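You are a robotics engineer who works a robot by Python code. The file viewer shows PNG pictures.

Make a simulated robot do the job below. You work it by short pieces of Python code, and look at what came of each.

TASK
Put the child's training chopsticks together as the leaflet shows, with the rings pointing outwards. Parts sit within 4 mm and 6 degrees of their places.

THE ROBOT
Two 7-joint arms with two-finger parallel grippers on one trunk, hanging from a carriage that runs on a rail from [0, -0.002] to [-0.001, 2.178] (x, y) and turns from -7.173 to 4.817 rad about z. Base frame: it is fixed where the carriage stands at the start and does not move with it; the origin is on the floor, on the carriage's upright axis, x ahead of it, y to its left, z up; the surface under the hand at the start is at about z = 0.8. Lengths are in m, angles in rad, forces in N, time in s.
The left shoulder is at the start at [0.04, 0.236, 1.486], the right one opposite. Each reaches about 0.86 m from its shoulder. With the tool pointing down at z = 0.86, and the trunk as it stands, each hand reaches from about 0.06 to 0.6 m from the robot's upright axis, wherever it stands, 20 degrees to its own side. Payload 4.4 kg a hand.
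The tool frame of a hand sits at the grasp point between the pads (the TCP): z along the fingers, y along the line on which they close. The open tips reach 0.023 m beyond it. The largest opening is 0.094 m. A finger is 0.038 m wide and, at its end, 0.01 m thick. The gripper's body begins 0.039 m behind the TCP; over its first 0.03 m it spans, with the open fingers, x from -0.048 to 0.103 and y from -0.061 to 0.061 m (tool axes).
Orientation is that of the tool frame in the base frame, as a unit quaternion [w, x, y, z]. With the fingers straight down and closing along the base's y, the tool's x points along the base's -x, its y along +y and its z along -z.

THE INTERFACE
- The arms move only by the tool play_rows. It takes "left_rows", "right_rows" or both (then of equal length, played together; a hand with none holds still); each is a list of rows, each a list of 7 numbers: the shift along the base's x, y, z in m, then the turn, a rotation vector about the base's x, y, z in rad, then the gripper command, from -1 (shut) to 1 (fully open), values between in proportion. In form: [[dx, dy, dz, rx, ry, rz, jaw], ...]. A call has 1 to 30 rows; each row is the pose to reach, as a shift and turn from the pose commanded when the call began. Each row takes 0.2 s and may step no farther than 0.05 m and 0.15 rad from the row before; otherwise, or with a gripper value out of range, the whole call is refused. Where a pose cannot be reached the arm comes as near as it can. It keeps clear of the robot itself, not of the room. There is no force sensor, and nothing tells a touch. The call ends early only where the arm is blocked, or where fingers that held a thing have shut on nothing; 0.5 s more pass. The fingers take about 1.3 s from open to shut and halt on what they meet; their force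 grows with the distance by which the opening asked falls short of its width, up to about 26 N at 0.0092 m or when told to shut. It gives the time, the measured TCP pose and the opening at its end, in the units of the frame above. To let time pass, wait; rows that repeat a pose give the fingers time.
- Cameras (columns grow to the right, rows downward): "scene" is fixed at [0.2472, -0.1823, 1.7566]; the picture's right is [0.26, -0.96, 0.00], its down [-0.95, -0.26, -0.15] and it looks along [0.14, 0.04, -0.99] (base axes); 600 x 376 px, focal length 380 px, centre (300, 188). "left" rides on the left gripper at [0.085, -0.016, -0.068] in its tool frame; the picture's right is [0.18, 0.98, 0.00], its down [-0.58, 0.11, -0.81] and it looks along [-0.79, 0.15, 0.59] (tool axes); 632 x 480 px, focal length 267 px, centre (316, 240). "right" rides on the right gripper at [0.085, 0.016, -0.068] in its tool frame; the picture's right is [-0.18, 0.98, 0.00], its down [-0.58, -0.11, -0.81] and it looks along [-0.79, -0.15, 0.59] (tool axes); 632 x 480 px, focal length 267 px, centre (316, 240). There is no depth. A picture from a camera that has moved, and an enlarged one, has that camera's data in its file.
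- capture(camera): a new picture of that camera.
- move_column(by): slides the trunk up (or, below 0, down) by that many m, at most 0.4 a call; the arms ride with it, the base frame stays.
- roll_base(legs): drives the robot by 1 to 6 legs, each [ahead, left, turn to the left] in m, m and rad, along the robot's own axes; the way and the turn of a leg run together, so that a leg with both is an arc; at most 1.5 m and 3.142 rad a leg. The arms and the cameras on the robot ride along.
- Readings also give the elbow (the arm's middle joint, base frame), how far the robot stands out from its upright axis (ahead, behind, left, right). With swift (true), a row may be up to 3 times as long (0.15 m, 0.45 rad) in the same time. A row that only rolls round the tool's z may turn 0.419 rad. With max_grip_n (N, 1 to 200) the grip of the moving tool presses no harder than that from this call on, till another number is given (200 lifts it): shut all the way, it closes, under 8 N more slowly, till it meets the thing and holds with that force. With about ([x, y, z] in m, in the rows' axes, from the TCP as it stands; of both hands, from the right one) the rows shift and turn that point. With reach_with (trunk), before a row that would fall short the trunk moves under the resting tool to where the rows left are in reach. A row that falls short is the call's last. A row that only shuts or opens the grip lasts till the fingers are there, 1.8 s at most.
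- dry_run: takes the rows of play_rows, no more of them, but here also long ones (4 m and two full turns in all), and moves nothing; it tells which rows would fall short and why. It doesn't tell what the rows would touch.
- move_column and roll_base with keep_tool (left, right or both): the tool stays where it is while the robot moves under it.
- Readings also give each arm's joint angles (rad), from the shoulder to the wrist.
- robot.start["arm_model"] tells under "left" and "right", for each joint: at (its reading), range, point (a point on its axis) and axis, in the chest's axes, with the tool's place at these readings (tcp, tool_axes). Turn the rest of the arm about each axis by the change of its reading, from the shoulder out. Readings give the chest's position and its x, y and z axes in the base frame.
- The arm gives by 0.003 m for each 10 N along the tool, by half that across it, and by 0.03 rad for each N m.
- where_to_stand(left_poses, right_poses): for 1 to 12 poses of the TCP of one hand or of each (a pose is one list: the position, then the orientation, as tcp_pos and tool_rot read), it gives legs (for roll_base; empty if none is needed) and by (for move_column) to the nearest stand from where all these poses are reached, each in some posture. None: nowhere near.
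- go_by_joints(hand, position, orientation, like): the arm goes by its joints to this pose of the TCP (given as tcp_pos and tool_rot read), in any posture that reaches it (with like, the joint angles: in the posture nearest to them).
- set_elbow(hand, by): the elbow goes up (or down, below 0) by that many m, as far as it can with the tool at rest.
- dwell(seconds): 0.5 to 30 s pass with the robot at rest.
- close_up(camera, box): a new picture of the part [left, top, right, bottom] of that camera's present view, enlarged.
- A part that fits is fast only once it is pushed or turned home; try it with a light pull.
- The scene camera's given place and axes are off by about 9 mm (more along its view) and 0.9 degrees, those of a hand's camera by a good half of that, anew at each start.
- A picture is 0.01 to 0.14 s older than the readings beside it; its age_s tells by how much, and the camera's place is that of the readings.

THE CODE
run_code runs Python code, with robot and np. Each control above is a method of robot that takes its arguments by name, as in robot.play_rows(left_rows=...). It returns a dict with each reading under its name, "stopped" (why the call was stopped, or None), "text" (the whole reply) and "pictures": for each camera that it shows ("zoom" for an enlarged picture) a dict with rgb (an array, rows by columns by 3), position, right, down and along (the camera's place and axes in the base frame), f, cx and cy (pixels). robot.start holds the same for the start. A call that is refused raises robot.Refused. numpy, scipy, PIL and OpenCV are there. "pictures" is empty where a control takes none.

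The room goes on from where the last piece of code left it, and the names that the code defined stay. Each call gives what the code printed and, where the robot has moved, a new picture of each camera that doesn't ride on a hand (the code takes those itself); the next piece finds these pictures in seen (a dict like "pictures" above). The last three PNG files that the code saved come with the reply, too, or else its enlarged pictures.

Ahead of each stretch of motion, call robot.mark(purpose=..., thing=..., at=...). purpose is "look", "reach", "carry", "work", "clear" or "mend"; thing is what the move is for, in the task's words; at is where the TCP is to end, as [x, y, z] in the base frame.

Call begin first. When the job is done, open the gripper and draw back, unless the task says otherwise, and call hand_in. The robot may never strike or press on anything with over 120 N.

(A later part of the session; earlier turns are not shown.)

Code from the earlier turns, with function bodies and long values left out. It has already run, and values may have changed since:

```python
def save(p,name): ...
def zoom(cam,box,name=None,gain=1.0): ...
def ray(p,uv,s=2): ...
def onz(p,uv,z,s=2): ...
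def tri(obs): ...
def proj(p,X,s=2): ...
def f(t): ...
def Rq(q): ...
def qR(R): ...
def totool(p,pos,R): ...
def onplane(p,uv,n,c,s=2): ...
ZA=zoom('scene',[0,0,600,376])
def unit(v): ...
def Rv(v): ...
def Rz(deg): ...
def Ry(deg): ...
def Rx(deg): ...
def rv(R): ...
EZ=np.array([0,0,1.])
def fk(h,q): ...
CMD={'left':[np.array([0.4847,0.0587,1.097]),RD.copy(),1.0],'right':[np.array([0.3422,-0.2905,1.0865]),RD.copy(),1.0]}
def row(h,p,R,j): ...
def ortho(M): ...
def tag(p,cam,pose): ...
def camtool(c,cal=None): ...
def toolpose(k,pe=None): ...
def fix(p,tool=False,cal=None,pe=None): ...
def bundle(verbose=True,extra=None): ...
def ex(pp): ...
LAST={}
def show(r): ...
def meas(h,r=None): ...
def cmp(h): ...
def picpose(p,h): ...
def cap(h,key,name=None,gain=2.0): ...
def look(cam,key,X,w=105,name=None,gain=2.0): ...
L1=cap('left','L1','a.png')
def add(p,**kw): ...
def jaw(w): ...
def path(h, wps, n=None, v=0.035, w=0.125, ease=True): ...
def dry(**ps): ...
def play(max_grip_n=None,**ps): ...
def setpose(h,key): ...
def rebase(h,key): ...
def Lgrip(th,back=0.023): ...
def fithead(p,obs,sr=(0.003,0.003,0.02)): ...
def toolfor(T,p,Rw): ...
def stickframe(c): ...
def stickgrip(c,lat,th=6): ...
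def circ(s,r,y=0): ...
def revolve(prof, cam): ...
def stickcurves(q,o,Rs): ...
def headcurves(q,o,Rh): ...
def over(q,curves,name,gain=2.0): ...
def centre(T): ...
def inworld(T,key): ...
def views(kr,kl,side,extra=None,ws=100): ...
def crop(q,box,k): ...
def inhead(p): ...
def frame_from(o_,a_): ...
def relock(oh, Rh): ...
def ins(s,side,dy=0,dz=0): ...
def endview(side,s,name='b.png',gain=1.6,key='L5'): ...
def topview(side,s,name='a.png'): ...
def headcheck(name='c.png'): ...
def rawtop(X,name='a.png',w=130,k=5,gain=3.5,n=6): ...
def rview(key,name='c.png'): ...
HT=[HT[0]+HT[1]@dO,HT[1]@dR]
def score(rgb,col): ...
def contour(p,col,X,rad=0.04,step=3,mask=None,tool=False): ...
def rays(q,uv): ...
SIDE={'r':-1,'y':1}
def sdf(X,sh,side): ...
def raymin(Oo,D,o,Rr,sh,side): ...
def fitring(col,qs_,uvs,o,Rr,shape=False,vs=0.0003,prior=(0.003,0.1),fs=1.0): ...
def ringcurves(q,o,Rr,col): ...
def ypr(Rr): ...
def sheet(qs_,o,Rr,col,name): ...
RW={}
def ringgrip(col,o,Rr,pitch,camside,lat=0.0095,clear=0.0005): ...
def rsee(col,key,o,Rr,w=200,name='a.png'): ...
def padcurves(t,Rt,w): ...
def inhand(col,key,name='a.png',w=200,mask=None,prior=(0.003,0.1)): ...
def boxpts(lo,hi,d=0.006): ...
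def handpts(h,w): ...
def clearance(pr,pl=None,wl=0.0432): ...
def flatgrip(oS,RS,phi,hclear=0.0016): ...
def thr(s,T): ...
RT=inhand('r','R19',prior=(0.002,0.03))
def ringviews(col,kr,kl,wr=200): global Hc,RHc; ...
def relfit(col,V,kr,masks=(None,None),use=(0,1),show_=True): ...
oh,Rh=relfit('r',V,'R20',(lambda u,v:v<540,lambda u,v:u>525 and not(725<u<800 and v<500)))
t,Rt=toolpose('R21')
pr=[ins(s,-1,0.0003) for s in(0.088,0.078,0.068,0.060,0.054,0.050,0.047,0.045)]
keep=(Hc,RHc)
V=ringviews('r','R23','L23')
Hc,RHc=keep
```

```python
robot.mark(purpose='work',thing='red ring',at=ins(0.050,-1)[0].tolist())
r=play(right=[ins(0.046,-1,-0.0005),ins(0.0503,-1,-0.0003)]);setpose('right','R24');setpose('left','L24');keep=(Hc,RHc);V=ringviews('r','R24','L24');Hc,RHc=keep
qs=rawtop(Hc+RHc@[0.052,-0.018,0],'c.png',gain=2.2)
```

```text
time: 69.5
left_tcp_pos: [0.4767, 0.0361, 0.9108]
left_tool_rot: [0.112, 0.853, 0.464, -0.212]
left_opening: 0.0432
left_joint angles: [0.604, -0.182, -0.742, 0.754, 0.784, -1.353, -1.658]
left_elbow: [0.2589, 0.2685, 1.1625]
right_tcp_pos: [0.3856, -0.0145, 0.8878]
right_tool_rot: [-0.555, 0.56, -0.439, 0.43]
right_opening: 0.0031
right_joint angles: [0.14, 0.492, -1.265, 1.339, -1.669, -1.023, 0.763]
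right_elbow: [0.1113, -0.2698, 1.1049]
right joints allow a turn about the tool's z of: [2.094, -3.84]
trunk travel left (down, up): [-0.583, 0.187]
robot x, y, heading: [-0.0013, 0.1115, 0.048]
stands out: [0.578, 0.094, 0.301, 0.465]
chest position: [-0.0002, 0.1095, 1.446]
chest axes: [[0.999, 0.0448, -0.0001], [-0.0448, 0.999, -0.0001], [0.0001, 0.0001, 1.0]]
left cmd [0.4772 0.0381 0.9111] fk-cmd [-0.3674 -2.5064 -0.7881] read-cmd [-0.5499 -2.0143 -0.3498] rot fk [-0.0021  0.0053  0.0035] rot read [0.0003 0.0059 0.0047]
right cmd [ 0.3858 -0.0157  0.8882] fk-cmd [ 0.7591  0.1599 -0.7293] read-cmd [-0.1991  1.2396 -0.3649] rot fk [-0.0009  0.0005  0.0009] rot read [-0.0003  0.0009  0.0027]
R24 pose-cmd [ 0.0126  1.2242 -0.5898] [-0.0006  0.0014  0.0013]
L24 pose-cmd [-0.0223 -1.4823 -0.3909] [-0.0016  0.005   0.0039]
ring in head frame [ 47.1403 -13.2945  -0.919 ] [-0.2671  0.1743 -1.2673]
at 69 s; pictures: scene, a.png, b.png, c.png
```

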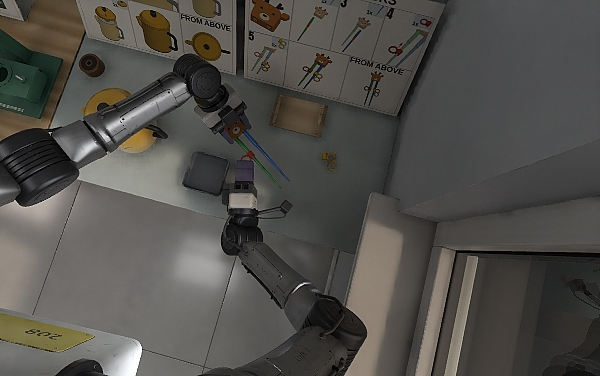

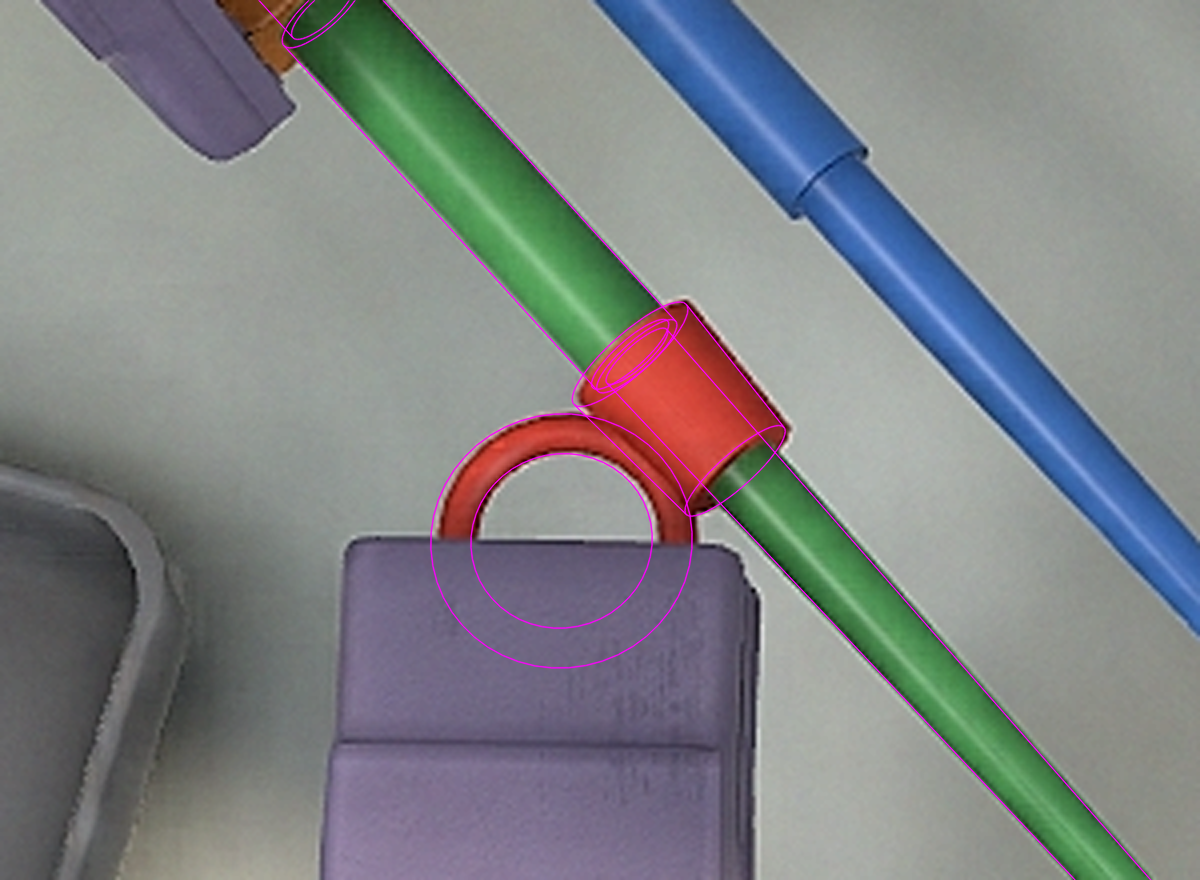

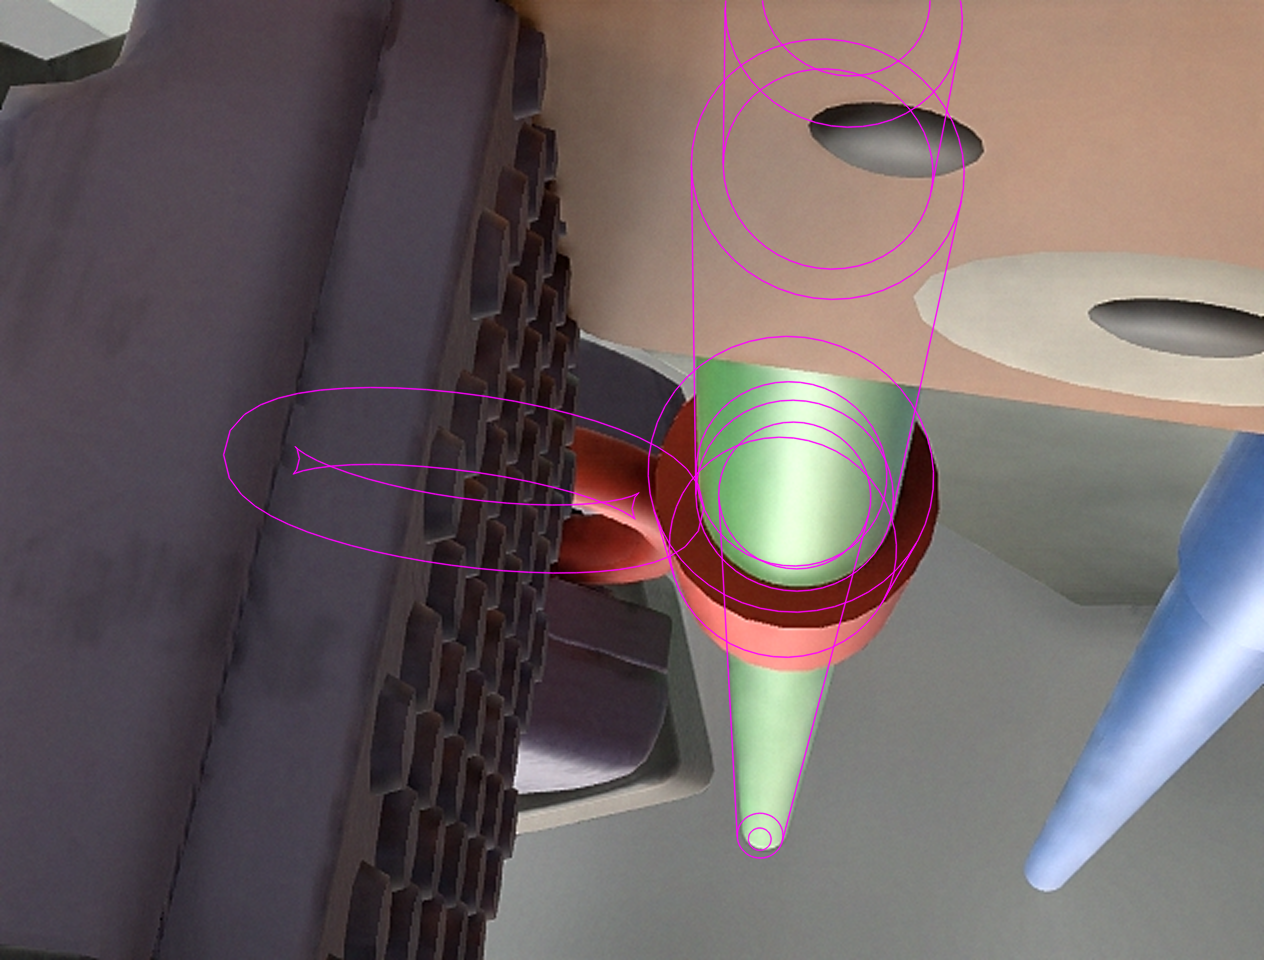

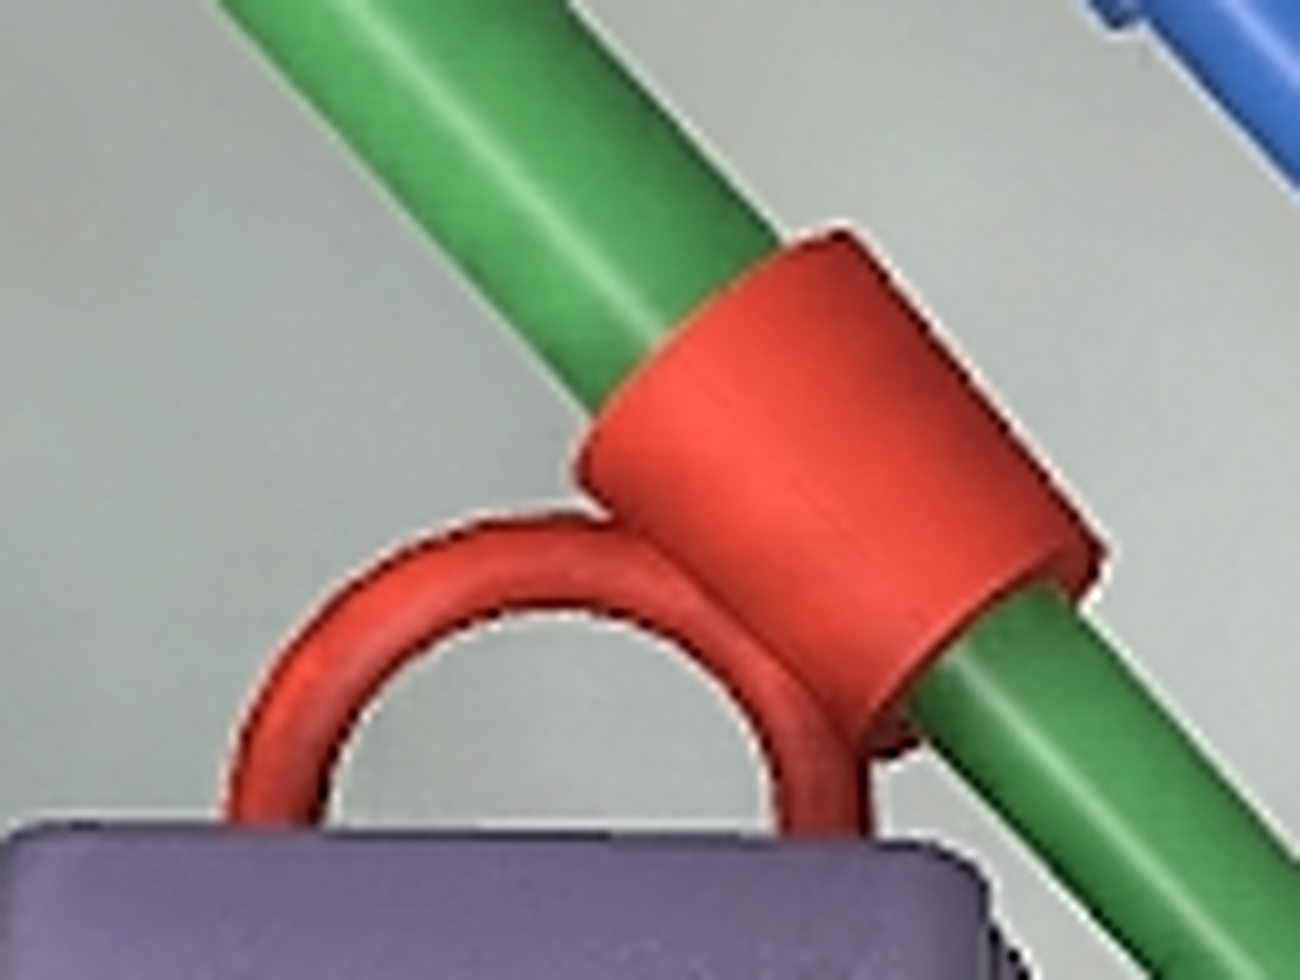

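```python
print('wall',onz(fix(ZA),(800,240),.8),onz(fix(ZA),(778,340),.8),onz(fix(L1),(300,140),.8),onz(fix(L1),(450,325),.8))
RW['y']=(np.r_[RW['y'][0][:2],0.8075],RW['y'][1])
pY,RY=ringgrip('y',*RW['y'],1.5,'ring',lat=0.0098,clear=0.001);print(pY,RY)
p0,R0_,_=ins(0.048,-1,-0.0004);j=jaw(0.018);sv=CMD['right'];CMD['right']=[p0,R0_,j]
dR=rv(RY@R0_.T)
pr=path('right',[(p0-0.022*R0_[:,2],R0_,j),(p0-0.03*R0_[:,2]+[0,-0.015,0.05],Rv(0.2*dR)@R0_,jaw(0.025)),(np.array([0.44,-0.16,0.94]),Rv(0.7*dR)@R0_,jaw(0.05)),(pY+0.045*EZ,RY,jaw(0.059)),(pY+0.016*EZ,RY,jaw(0.059))],v=0.03)
CMD['right']=sv;print(len(pr));clearance(pr+[(pY,RY,jaw(.055))]);print(dry(right=pr+[(pY,RY,0)]))
for p,Rr,jj in pr[-9:]:
    A=p+handpts('right',0.05)@Rr.T;print(A[A[:,1].argmin()])
```

```text
wall [ 0.6396 -0.3555  0.8   ] [ 0.5    -0.3575  0.8   ] [ 0.4157 -0.3506  0.8   ] [ 0.5652 -0.3537  0.8   ]
[ 0.4858 -0.2186  0.8249] [[ 0.2893 -0.9569  0.0251]
 [-0.9572 -0.2892  0.0076]
 [ 0.     -0.0262 -0.9997]]
17
mm to left hand / sticks / table / sill plane
[[ 45  59  66  77  85  88  94 102 110 121 134 150 165 167 166 165 165 166]
 [  9  18  18  25  25  16  11   9   9  19  37  57  79  88  86  83  83  83]
 [ 35  35  62  95 107 105 103 101 101 102 103  97  81  61  41  23  17   1]
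 [153 149 143 136 126 111  92  71  49  29  12  -6 -23 -34 -36 -36 -36 -36]]
every row is in reach
[ 0.3574 -0.2512  0.9905]
[ 0.3809 -0.2715  1.0006]
[ 0.403  -0.2883  1.0096]
[ 0.4269 -0.3056  1.009 ]
[ 0.4523 -0.3228  0.9966]
[ 0.4742 -0.3342  0.9777]
[ 0.4852 -0.3357  0.9575]
[ 0.4852 -0.3357  0.9401]
[ 0.4852 -0.3357  0.934 ]
at 69 s; pictures: scene
```

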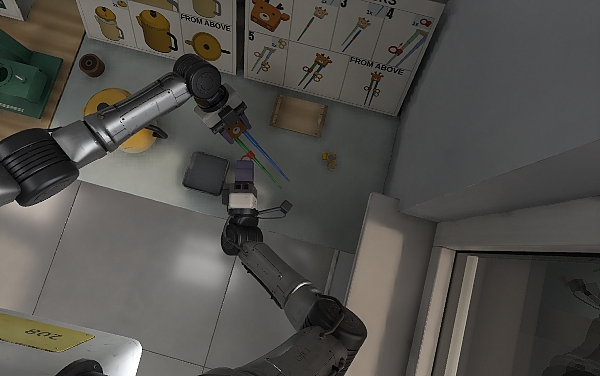

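```python
sv=CMD['right'];CMD['right']=[p0,R0_,j]
pr=path('right',[(p0-0.025*R0_[:,2],R0_,j),(p0-0.036*R0_[:,2]+[0,-0.015,0.055],Rv(0.2*dR)@R0_,jaw(0.025)),(np.array([0.435,-0.155,0.958]),Rv(0.7*dR)@R0_,jaw(0.05)),(pY+0.045*EZ,RY,jaw(0.059)),(pY+0.014*EZ,RY,jaw(0.059))],v=0.028)
CMD['right']=sv;clearance(pr);print([R0_.T@(x[0]-p0) for x in pr[:4]]);d=dry(right=pr);print(d)
assert d=='every row is in reach' and abs((R0_.T@(pr[1][0]-p0))[1])<0.006
robot.mark(purpose='clear',thing='red ring',at=(p0-0.025*R0_[:,2]).tolist())
r=play(right=[(p0,R0_,j)])
robot.mark(purpose='reach',thing='yellow double ring',at=pY.tolist())
r=play(right=pr);setpose('right','R25');setpose('left','L25');Hc,RHc=inworld(HT,'L25')
R25=rsee('y','R25',*RW['y'],w=260)
def seatcheck(col,key,n1='b.png',n2='c.png'):
    o=Hc+RHc@[.048,SIDE[col]*.013,0];X=o+RHc@[.012,SIDE[col]*.006,0]
    p=look('left',key,X,105);q=fix(p);over(q,ringcurves(q,o,RHc,col),n1)
    p2=look('scene','S',X,100);u,v=proj(fix(p2),X);p2=crop(p2,(u-300,v-250,u+300,v+250),2);q=fix(p2);over(q,ringcurves(q,o,RHc,col),n2);return p,p2
seatcheck('r','L25');
```

```text
mm to left hand / sticks / table / sill plane
[[ 44  59  68  80  89  90  93 100 108 122 134 145 159 168 168 166 165 166]
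 [  9  19  21  27  33  28  24  24  25  28  38  52  68  87  89  85  83  83]
 [ 35  35  56  91 113 115 116 117 118 119 121 117 101  80  57  36  21  15]
 [154 150 143 136 127 114  96  76  55  36  19   4 -13 -28 -36 -36 -36 -36]]
[array([-0.0003,  0.0001, -0.0062]), array([-0.0006,  0.0001, -0.0224]), array([ 0.0032, -0.0107, -0.0313]), array([ 0.0082, -0.0405, -0.0375])]
every row is in reach
time: 70.2
left_tcp_pos: [0.4776, 0.0382, 0.9105]
left_tool_rot: [0.112, 0.853, 0.463, -0.212]
left_opening: 0.0432
left_joint angles: [0.604, -0.18, -0.742, 0.754, 0.782, -1.354, -1.66]
left_elbow: [0.2558, 0.2672, 1.1562]
right_tcp_pos: [0.3868, -0.0132, 0.887]
right_tool_rot: [-0.555, 0.56, -0.439, 0.43]
right_opening: 0.0179
right_joint angles: [0.141, 0.489, -1.265, 1.337, -1.669, -1.023, 0.761]
right_elbow: [0.1119, -0.2692, 1.1054]
right joints allow a turn about the tool's z of: [2.094, -3.84]
trunk travel left (down, up): [-0.583, 0.187]
robot x, y, heading: [-0.0013, 0.1115, 0.048]
stands out: [0.579, 0.094, 0.301, 0.464]
chest position: [-0.0002, 0.1096, 1.4461]
chest axes: [[0.999, 0.0447, 0.0], [-0.0447, 0.999, 0.0], [0.0, 0.0, 1.0]]
left cmd [0.4772 0.0381 0.9111] fk-cmd [-0.0246 -0.6826 -1.3295] read-cmd [ 0.3501  0.0857 -0.6498] rot fk [0.0012 0.0042 0.0019] rot read [-0.0001  0.0056  0.003 ]
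right cmd [ 0.387  -0.0138  0.8882] fk-cmd [ 0.1182 -0.443  -0.5832] read-cmd [-0.1625  0.553  -1.1608] rot fk [-0.0016 -0.0005  0.0007] rot read [-0.0003  0.0009  0.0027]
time: 74.3
left_tcp_pos: [0.4776, 0.0381, 0.9106]
left_tool_rot: [0.112, 0.854, 0.462, -0.212]
left_opening: 0.0432
left_joint angles: [0.604, -0.18, -0.742, 0.756, 0.782, -1.356, -1.658]
left_elbow: [0.2558, 0.2672, 1.1562]
right_tcp_pos: [0.4848, -0.2172, 0.838]
right_tool_rot: [-0.013, 0.803, -0.595, 0.008]
right_opening: 0.0583
right_joint angles: [0.717, 0.703, -1.485, 1.119, 1.119, -0.852, -1.269]
right_elbow: [0.2632, -0.3317, 1.2171]
right joints allow a turn about the tool's z of: [5.76, -1.745]
trunk travel left (down, up): [-0.583, 0.187]
robot x, y, heading: [-0.0013, 0.1115, 0.048]
stands out: [0.579, 0.094, 0.301, 0.522]
chest position: [-0.0002, 0.1096, 1.4457]
chest axes: [[0.999, 0.0448, 0.0], [-0.0448, 0.999, 0.0], [0.0, 0.0, 1.0]]
left cmd [0.4772 0.0381 0.9111] fk-cmd [-0.0534 -0.8975 -1.1104] read-cmd [ 0.3501 -0.0143 -0.5498] rot fk [0.0013 0.0051 0.0023] rot read [-0.0003  0.005   0.0004]
right cmd [ 0.4858 -0.2186  0.8389] fk-cmd [-1.7461  0.3545 -1.6477] read-cmd [-0.985   1.3505 -0.856 ] rot fk [ 0.0021 -0.0021  0.0037] rot read [ 0.0037 -0.0033  0.0019]
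R25 pose-cmd [-1.2058  0.68   -0.7385] [ 0.0021 -0.0025  0.0029]
L25 pose-cmd [ 0.6456 -0.1942 -0.9788] [0.0009 0.005  0.0027]
at 74 s; pictures: scene, a.png, b.png, c.png
```

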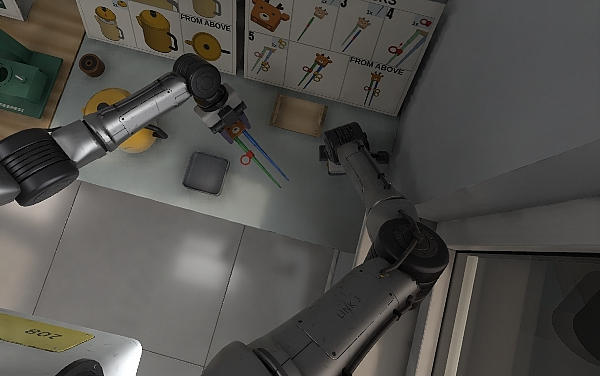

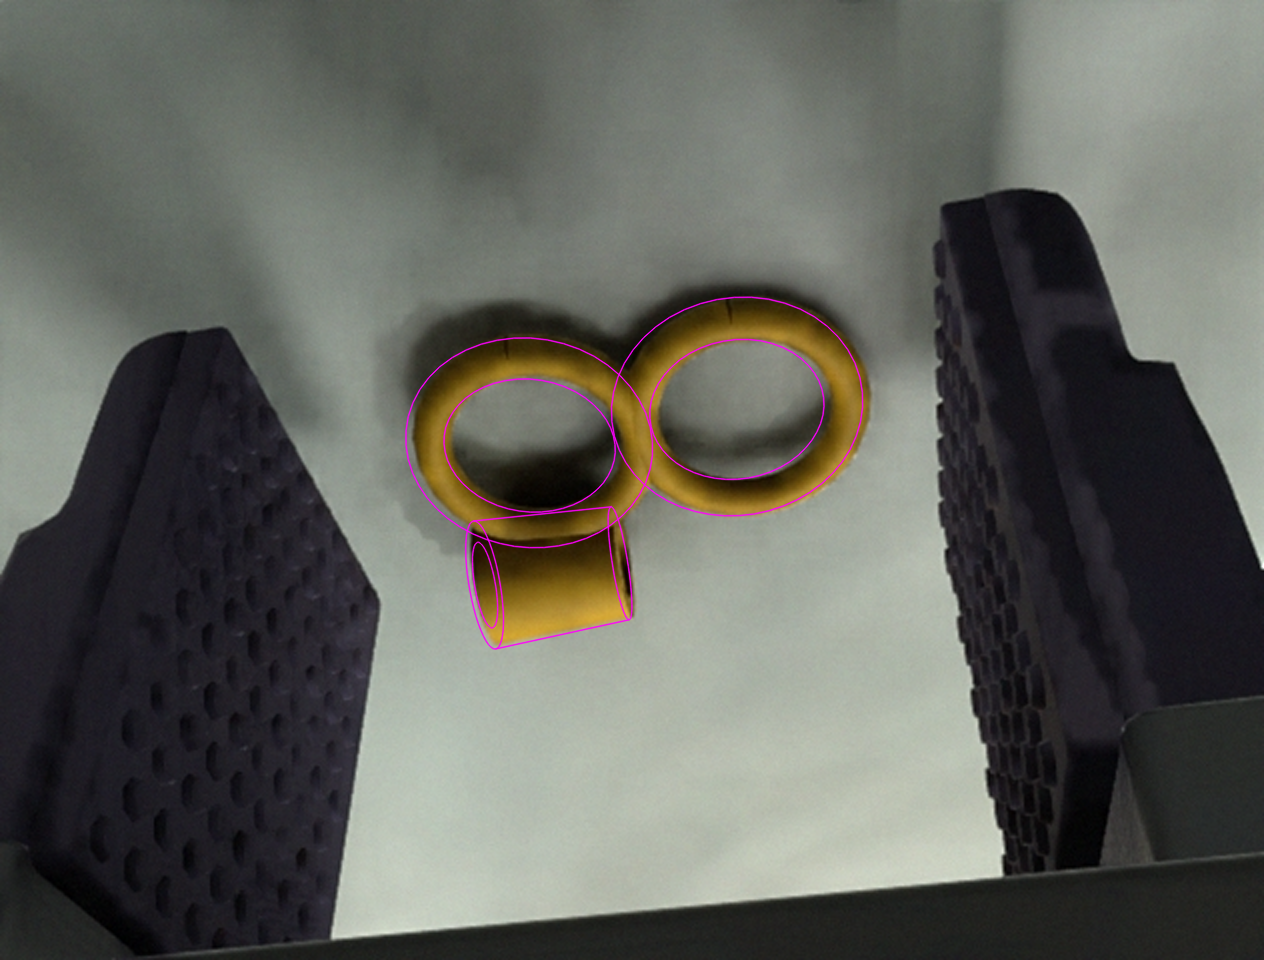

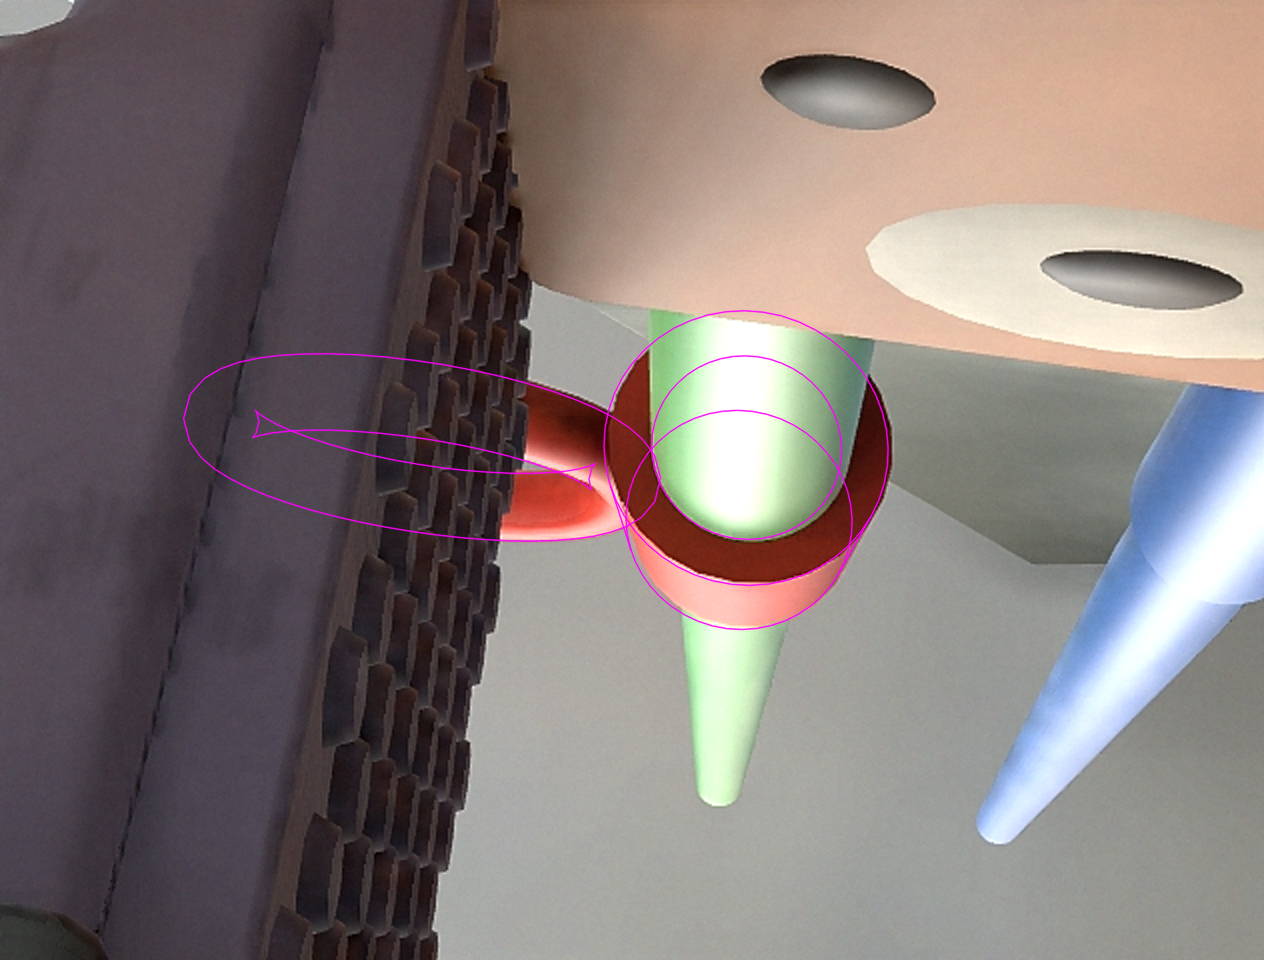

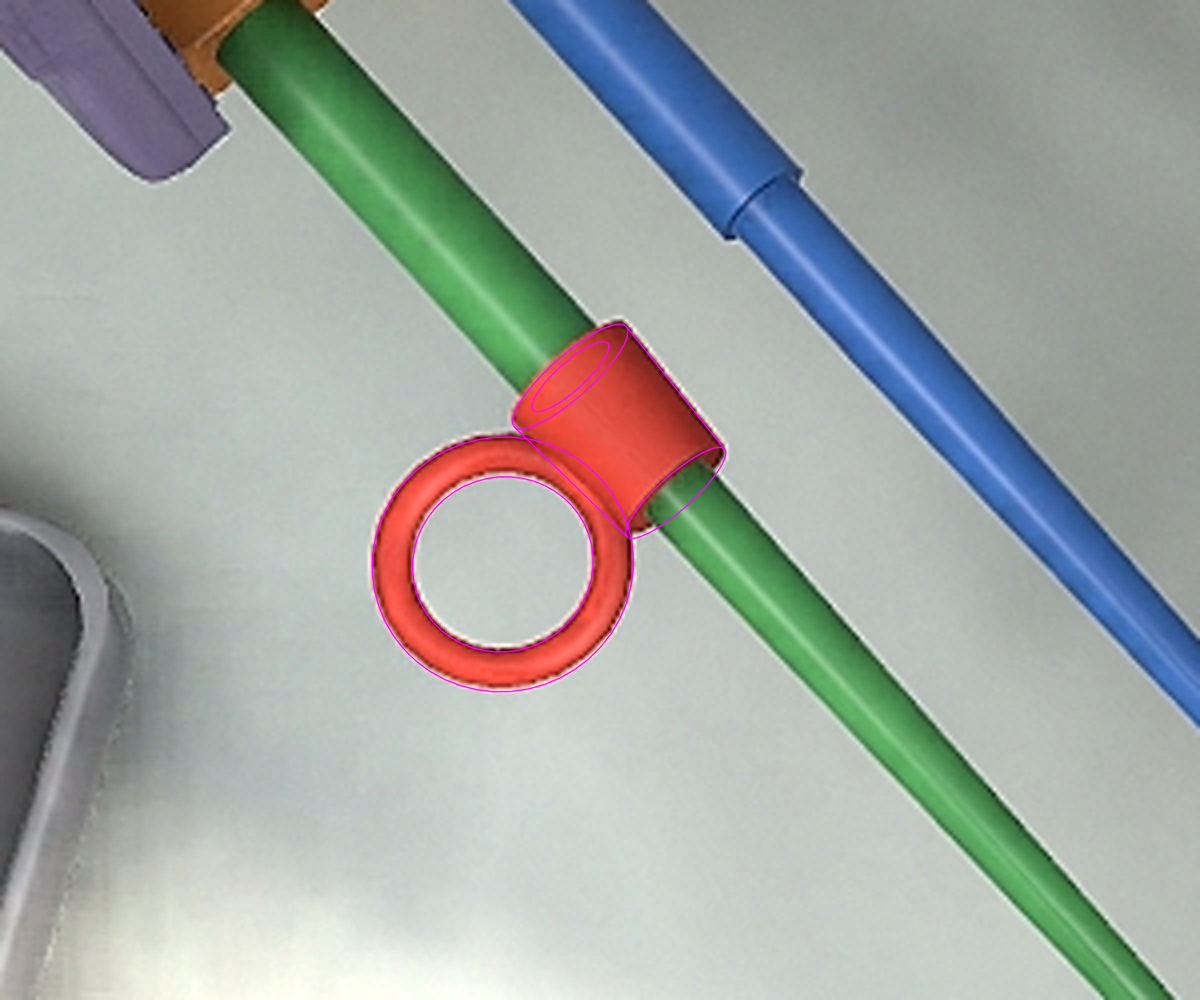

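```python
o,Rr=RW['y'];uv=contour(R25,'y',o+Rr@[.02,.012,0],0.033,3)
o1,Rr1=fitring('y',[fix(R25)],[uv],o,Rr,vs=1e-5,prior=(0.0006,0.01));print(o1,ypr(Rr1))
cam=fix(R25)['position'];o1=cam+(o1-cam)*(0.8075-cam[2])/(o1[2]-cam[2]);print(o1)
RW['y']=(o1,Rr1);rebase('right','R25')
pY,RY=ringgrip('y',*RW['y'],1.2,'ring',lat=0.0098,clear=0.0008)
robot.mark(purpose='reach',thing='yellow double ring',at=pY.tolist())
r=play(right=path('right',[(pY,RY,jaw(0.054))],n=4));setpose('right','R26')
R26=rsee('y','R26',*RW['y'],w=260);t,Rt=toolpose('R26')
L26=look('left','L25',pY-0.015*EZ,120);q=fix(L26);over(q,ringcurves(q,*RW['y'],'y')+padcurves(t,Rt,LAST['right_opening']),'b.png')
o,Rr=RW['y'];uv=contour(R26,'y',o+Rr@[.02,.012,0],0.033,3);o1,Rr1=fitring('y',[fix(R26)],[uv],o,Rr,vs=1e-5,prior=(0.002,0.01))
for oo,rr_ in((o,Rr),(o1,Rr1)):print([Rt.T@(oo+rr_@[s,.0175,0]-t)*1e3 for s in(-.003,.045)])
```

```text
median res mm 0.04029881793241846 view shifts [-0.0001  0.0003] moved [-0.3777 -0.3037 -0.4554] [ 0.1492 -0.1214 -0.9953]
[ 0.4976 -0.1854  0.807 ] [-164.1577    3.4513   -6.9156]
[ 0.4976 -0.1859  0.8075]
time: 75.3
left_tcp_pos: [0.4775, 0.0382, 0.9106]
left_tool_rot: [0.112, 0.853, 0.463, -0.212]
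left_opening: 0.0432
left_joint angles: [0.604, -0.18, -0.742, 0.757, 0.782, -1.356, -1.658]
left_elbow: [0.2558, 0.2672, 1.1562]
right_tcp_pos: [0.4862, -0.22, 0.8244]
right_tool_rot: [-0.009, 0.796, -0.605, 0.006]
right_opening: 0.0556
right_joint angles: [0.707, 0.667, -1.477, 1.04, 1.143, -0.838, -1.295]
right_elbow: [0.2631, -0.3191, 1.2107]
right joints allow a turn about the tool's z of: [5.585, -1.745]
trunk travel left (down, up): [-0.583, 0.187]
robot x, y, heading: [-0.0013, 0.1115, 0.048]
stands out: [0.579, 0.094, 0.301, 0.509]
chest position: [-0.0002, 0.1097, 1.4457]
chest axes: [[0.999, 0.0448, 0.0], [-0.0448, 0.999, 0.0001], [0.0, -0.0001, 1.0]]
left cmd [0.4772 0.0381 0.9111] fk-cmd [ 0.069  -0.9527 -0.8164] read-cmd [ 0.2501  0.0857 -0.5498] rot fk [0.0008 0.0043 0.002 ] rot read [-0.0001  0.0056  0.003 ]
right cmd [ 0.4849 -0.2192  0.8245] fk-cmd [ 2.1083 -1.7759  0.2487] read-cmd [ 1.3028 -0.8455 -0.0861] rot fk [ 0.0003  0.0001 -0.0047] rot read [ 0.0015 -0.0003 -0.0055]
R26 pose-cmd [ 1.4285 -1.4556  0.4635] [ 0.0006  0.0002 -0.0045]
median res mm 0.04364865225091265 view shifts [-0.      0.0002] moved [ 0.0801 -0.1816 -0.477 ] [ 0.1179  0.1286 -0.0496]
[array([-13.0114, -22.9362,  19.8651]), array([-12.7919,  25.0263,  21.7509])]
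[array([-12.8069, -22.9378,  20.301 ]), array([-12.6415,  25.0207,  22.2887])]
at 75 s; pictures: scene, a.png, b.png
```

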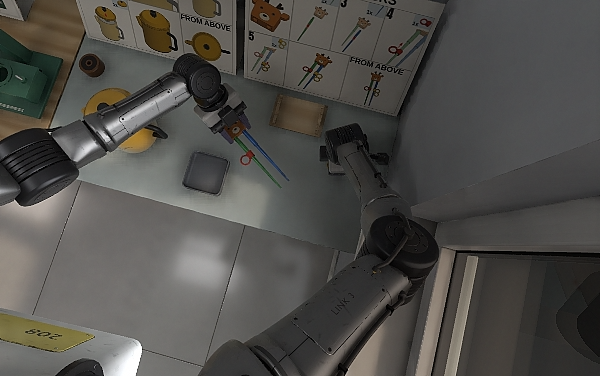

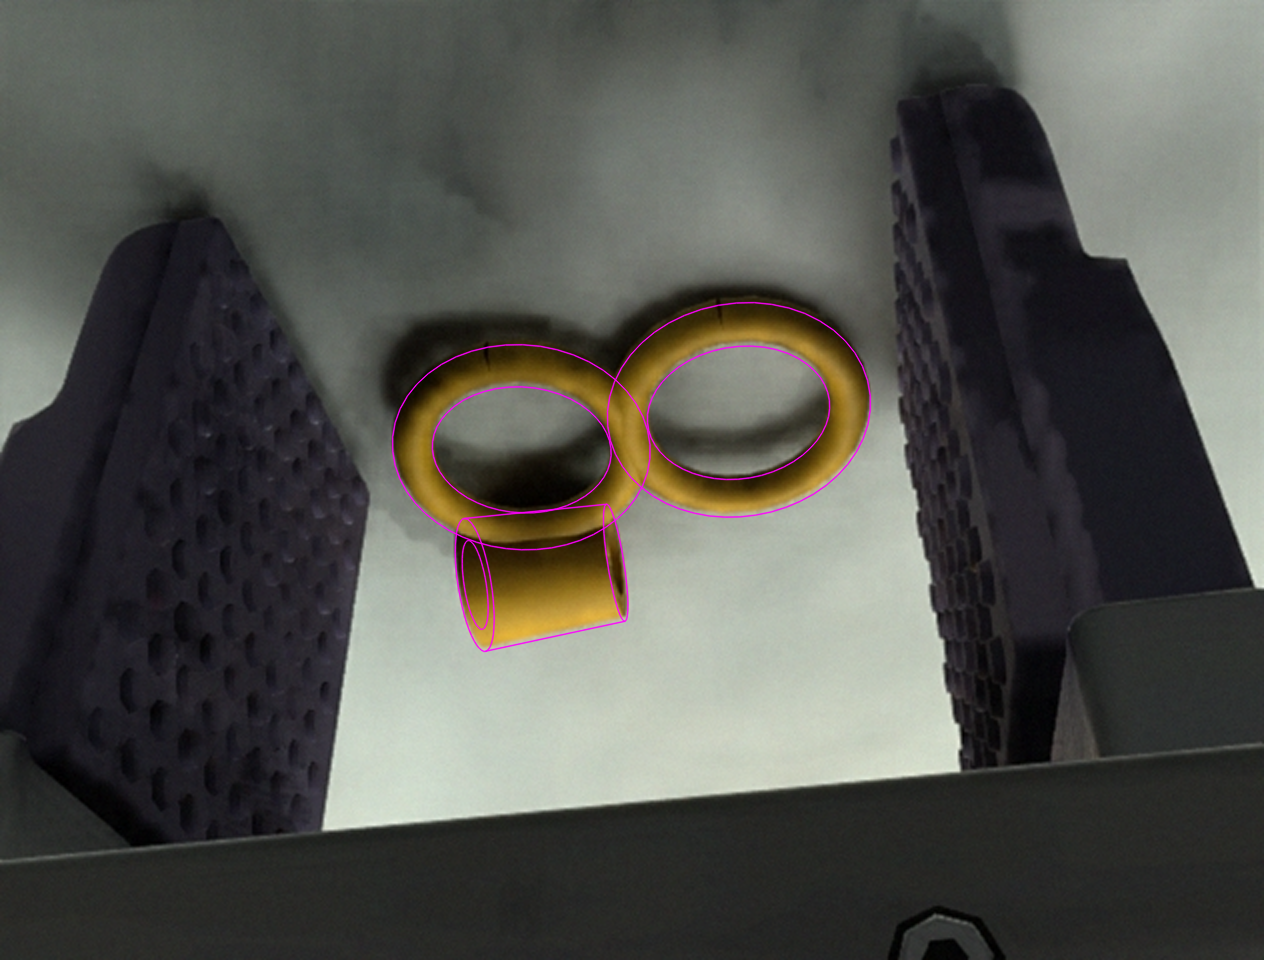

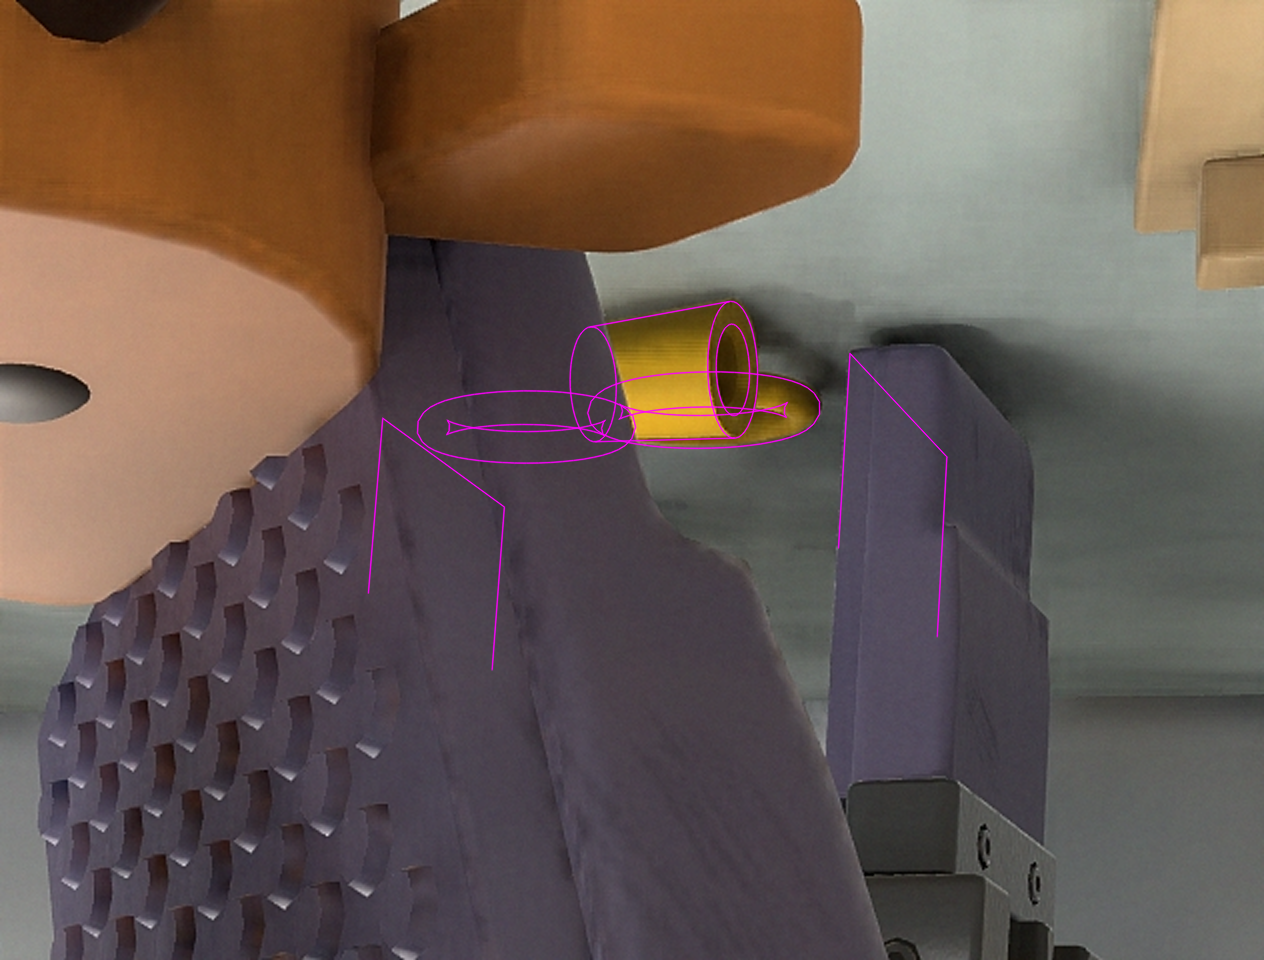

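```python
pY2=pY+[-0.0012,0.0014,-0.0010]
robot.mark(purpose='reach',thing='yellow double ring',at=pY2.tolist())
r=play(right=[(pY2,RY,jaw(0.054))]);setpose('right','R27')
R27=rsee('y','R27',*RW['y'],w=260);t,Rt=toolpose('R27')
L27=look('left','L25',pY-0.015*EZ,120);q=fix(L27);over(q,ringcurves(q,*RW['y'],'y')+padcurves(t,Rt,LAST['right_opening']),'b.png')
o,Rr=RW['y'];uv=contour(R27,'y',o+Rr@[.02,.012,0],0.033,3);o1,Rr1=fitring('y',[fix(R27)],[uv],o,Rr,vs=1e-5,prior=(0.002,0.01))
for oo,rr_ in((o,Rr),(o1,Rr1)):print([Rt.T@(oo+rr_@[s,.0175,0]-t)*1e3 for s in(-.003,.045)])
```

```text
time: 75.8
left_tcp_pos: [0.4775, 0.0381, 0.9106]
left_tool_rot: [0.112, 0.853, 0.463, -0.212]
left_opening: 0.0432
left_joint angles: [0.604, -0.18, -0.742, 0.756, 0.782, -1.356, -1.658]
left_elbow: [0.2558, 0.2672, 1.1562]
right_tcp_pos: [0.4859, -0.2176, 0.8246]
right_tool_rot: [-0.009, 0.796, -0.605, 0.006]
right_opening: 0.0556
right_joint angles: [0.703, 0.667, -1.478, 1.045, 1.134, -0.838, -1.286]
right_elbow: [0.2631, -0.3191, 1.2107]
right joints allow a turn about the tool's z of: [5.585, -1.745]
trunk travel left (down, up): [-0.583, 0.187]
robot x, y, heading: [-0.0013, 0.1115, 0.048]
stands out: [0.579, 0.094, 0.301, 0.51]
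chest position: [-0.0002, 0.1096, 1.4457]
chest axes: [[0.999, 0.0447, 0.0], [-0.0447, 0.999, 0.0], [0.0, 0.0, 1.0]]
left cmd [0.4772 0.0381 0.9111] fk-cmd [-0.0607 -0.9452 -1.1104] read-cmd [ 0.2501 -0.0143 -0.5498] rot fk [0.0013 0.0051 0.0022] rot read [-0.0001  0.0056  0.003 ]
right cmd [ 0.4837 -0.2178  0.8235] fk-cmd [ 0.784  -2.3395 -0.2322] read-cmd [2.2028 0.1545 1.1139] rot fk [-0.0026  0.0009 -0.0038] rot read [ 0.0015 -0.0003 -0.0055]
R27 pose-cmd [ 1.4997 -0.725   0.7134] [-0.001   0.0003 -0.0046]
median res mm 0.04262118340287189 view shifts [-0.      0.0002] moved [ 0.0822  0.7274 -0.4192] [ 0.0622  0.1012 -0.1057]
[array([-10.6851, -23.477 ,  19.0959]), array([-10.4675,  24.4844,  21.0081])]
[array([-11.3555, -23.7097,  19.4979]), array([-11.2361,  24.249 ,  21.4835])]
at 76 s; pictures: scene, a.png, b.png
```

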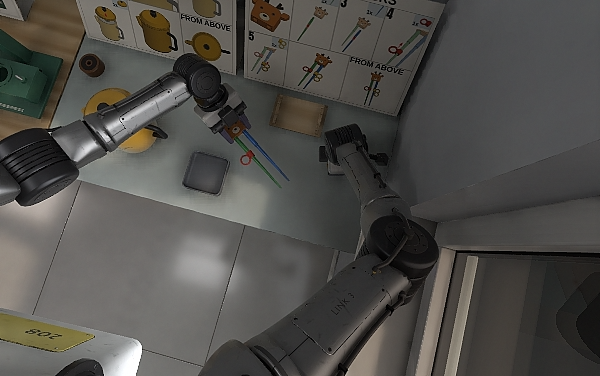

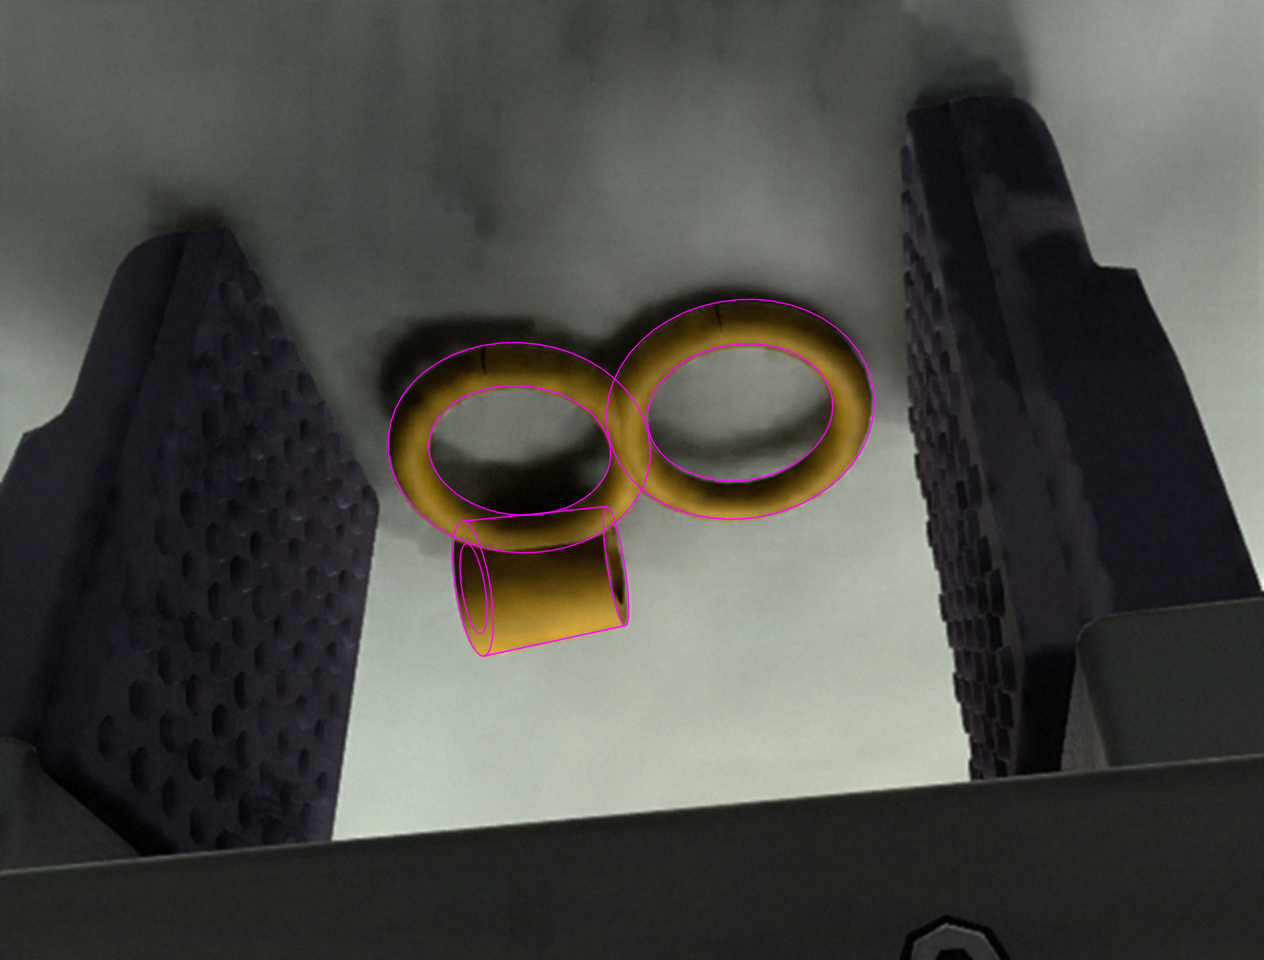

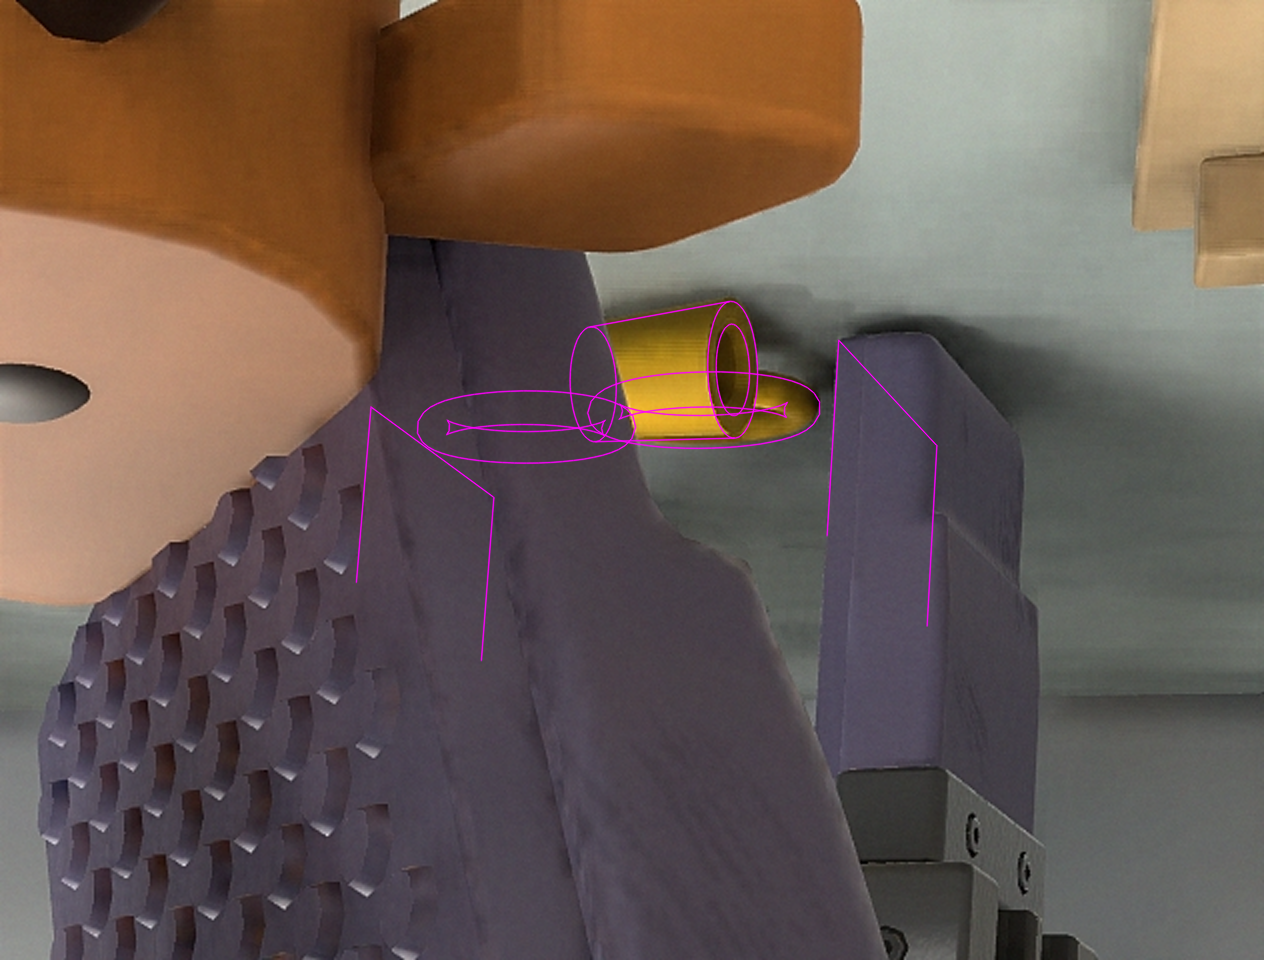

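```python
RT=[Rt.T@(o1-t),Rt.T@Rr1]
robot.mark(purpose='reach',thing='yellow double ring',at=pY2.tolist())
r=play(right=[(pY2,RY,jaw(0.041))],max_grip_n=4);setpose('right','R28')
RT=inhand('y','R28',w=260);print(ypr(inworld(RT,'R28')[1]))
L28=look('left','L25',pY-0.015*EZ,120);q=fix(L28);over(q,ringcurves(q,*RW['y'],'y'),'b.png')
```

```text
time: 77.7
left_tcp_pos: [0.4776, 0.0381, 0.9106]
left_tool_rot: [0.112, 0.853, 0.463, -0.212]
left_opening: 0.0432
left_joint angles: [0.604, -0.18, -0.742, 0.757, 0.782, -1.356, -1.658]
left_elbow: [0.2558, 0.2672, 1.1562]
right_tcp_pos: [0.4858, -0.2176, 0.8246]
right_tool_rot: [-0.009, 0.796, -0.605, 0.006]
right_opening: 0.0443
right_joint angles: [0.703, 0.667, -1.478, 1.047, 1.136, -0.838, -1.286]
right_elbow: [0.2631, -0.3191, 1.2107]
right joints allow a turn about the tool's z of: [5.585, -1.745]
trunk travel left (down, up): [-0.583, 0.187]
robot x, y, heading: [-0.0013, 0.1115, 0.048]
stands out: [0.579, 0.094, 0.301, 0.51]
chest position: [-0.0002, 0.1096, 1.4457]
chest axes: [[0.999, 0.0448, 0.0], [-0.0448, 0.999, 0.0], [0.0, 0.0, 1.0]]
left cmd [0.4772 0.0381 0.9111] fk-cmd [ 0.0702 -1.1062 -0.8081] read-cmd [ 0.3501 -0.0143 -0.5498] rot fk [0.0007 0.0043 0.002 ] rot read [-0.0001  0.0056  0.003 ]
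right cmd [ 0.4837 -0.2178  0.8235] fk-cmd [ 0.5816 -1.2256 -0.0695] read-cmd [2.1028 0.1545 1.1139] rot fk [ 0.0002  0.0016 -0.0037] rot read [ 0.0015 -0.0003 -0.0055]
R28 pose-cmd [ 1.3884 -0.3209  0.7679] [ 0.0003  0.0008 -0.0045]
median res mm 0.055795117882561265 view shifts [0.0001 0.    ] moved [ 0.2122 -0.4221 -0.0876] [-0.0676  0.0677 -0.2087]
contacts [array([-11.1344, -24.0689,  19.4312]), array([-11.1955,  23.8885,  21.452 ])]
[-164.4885    3.5753   -7.0162]
at 78 s; pictures: scene, a.png, b.png
```

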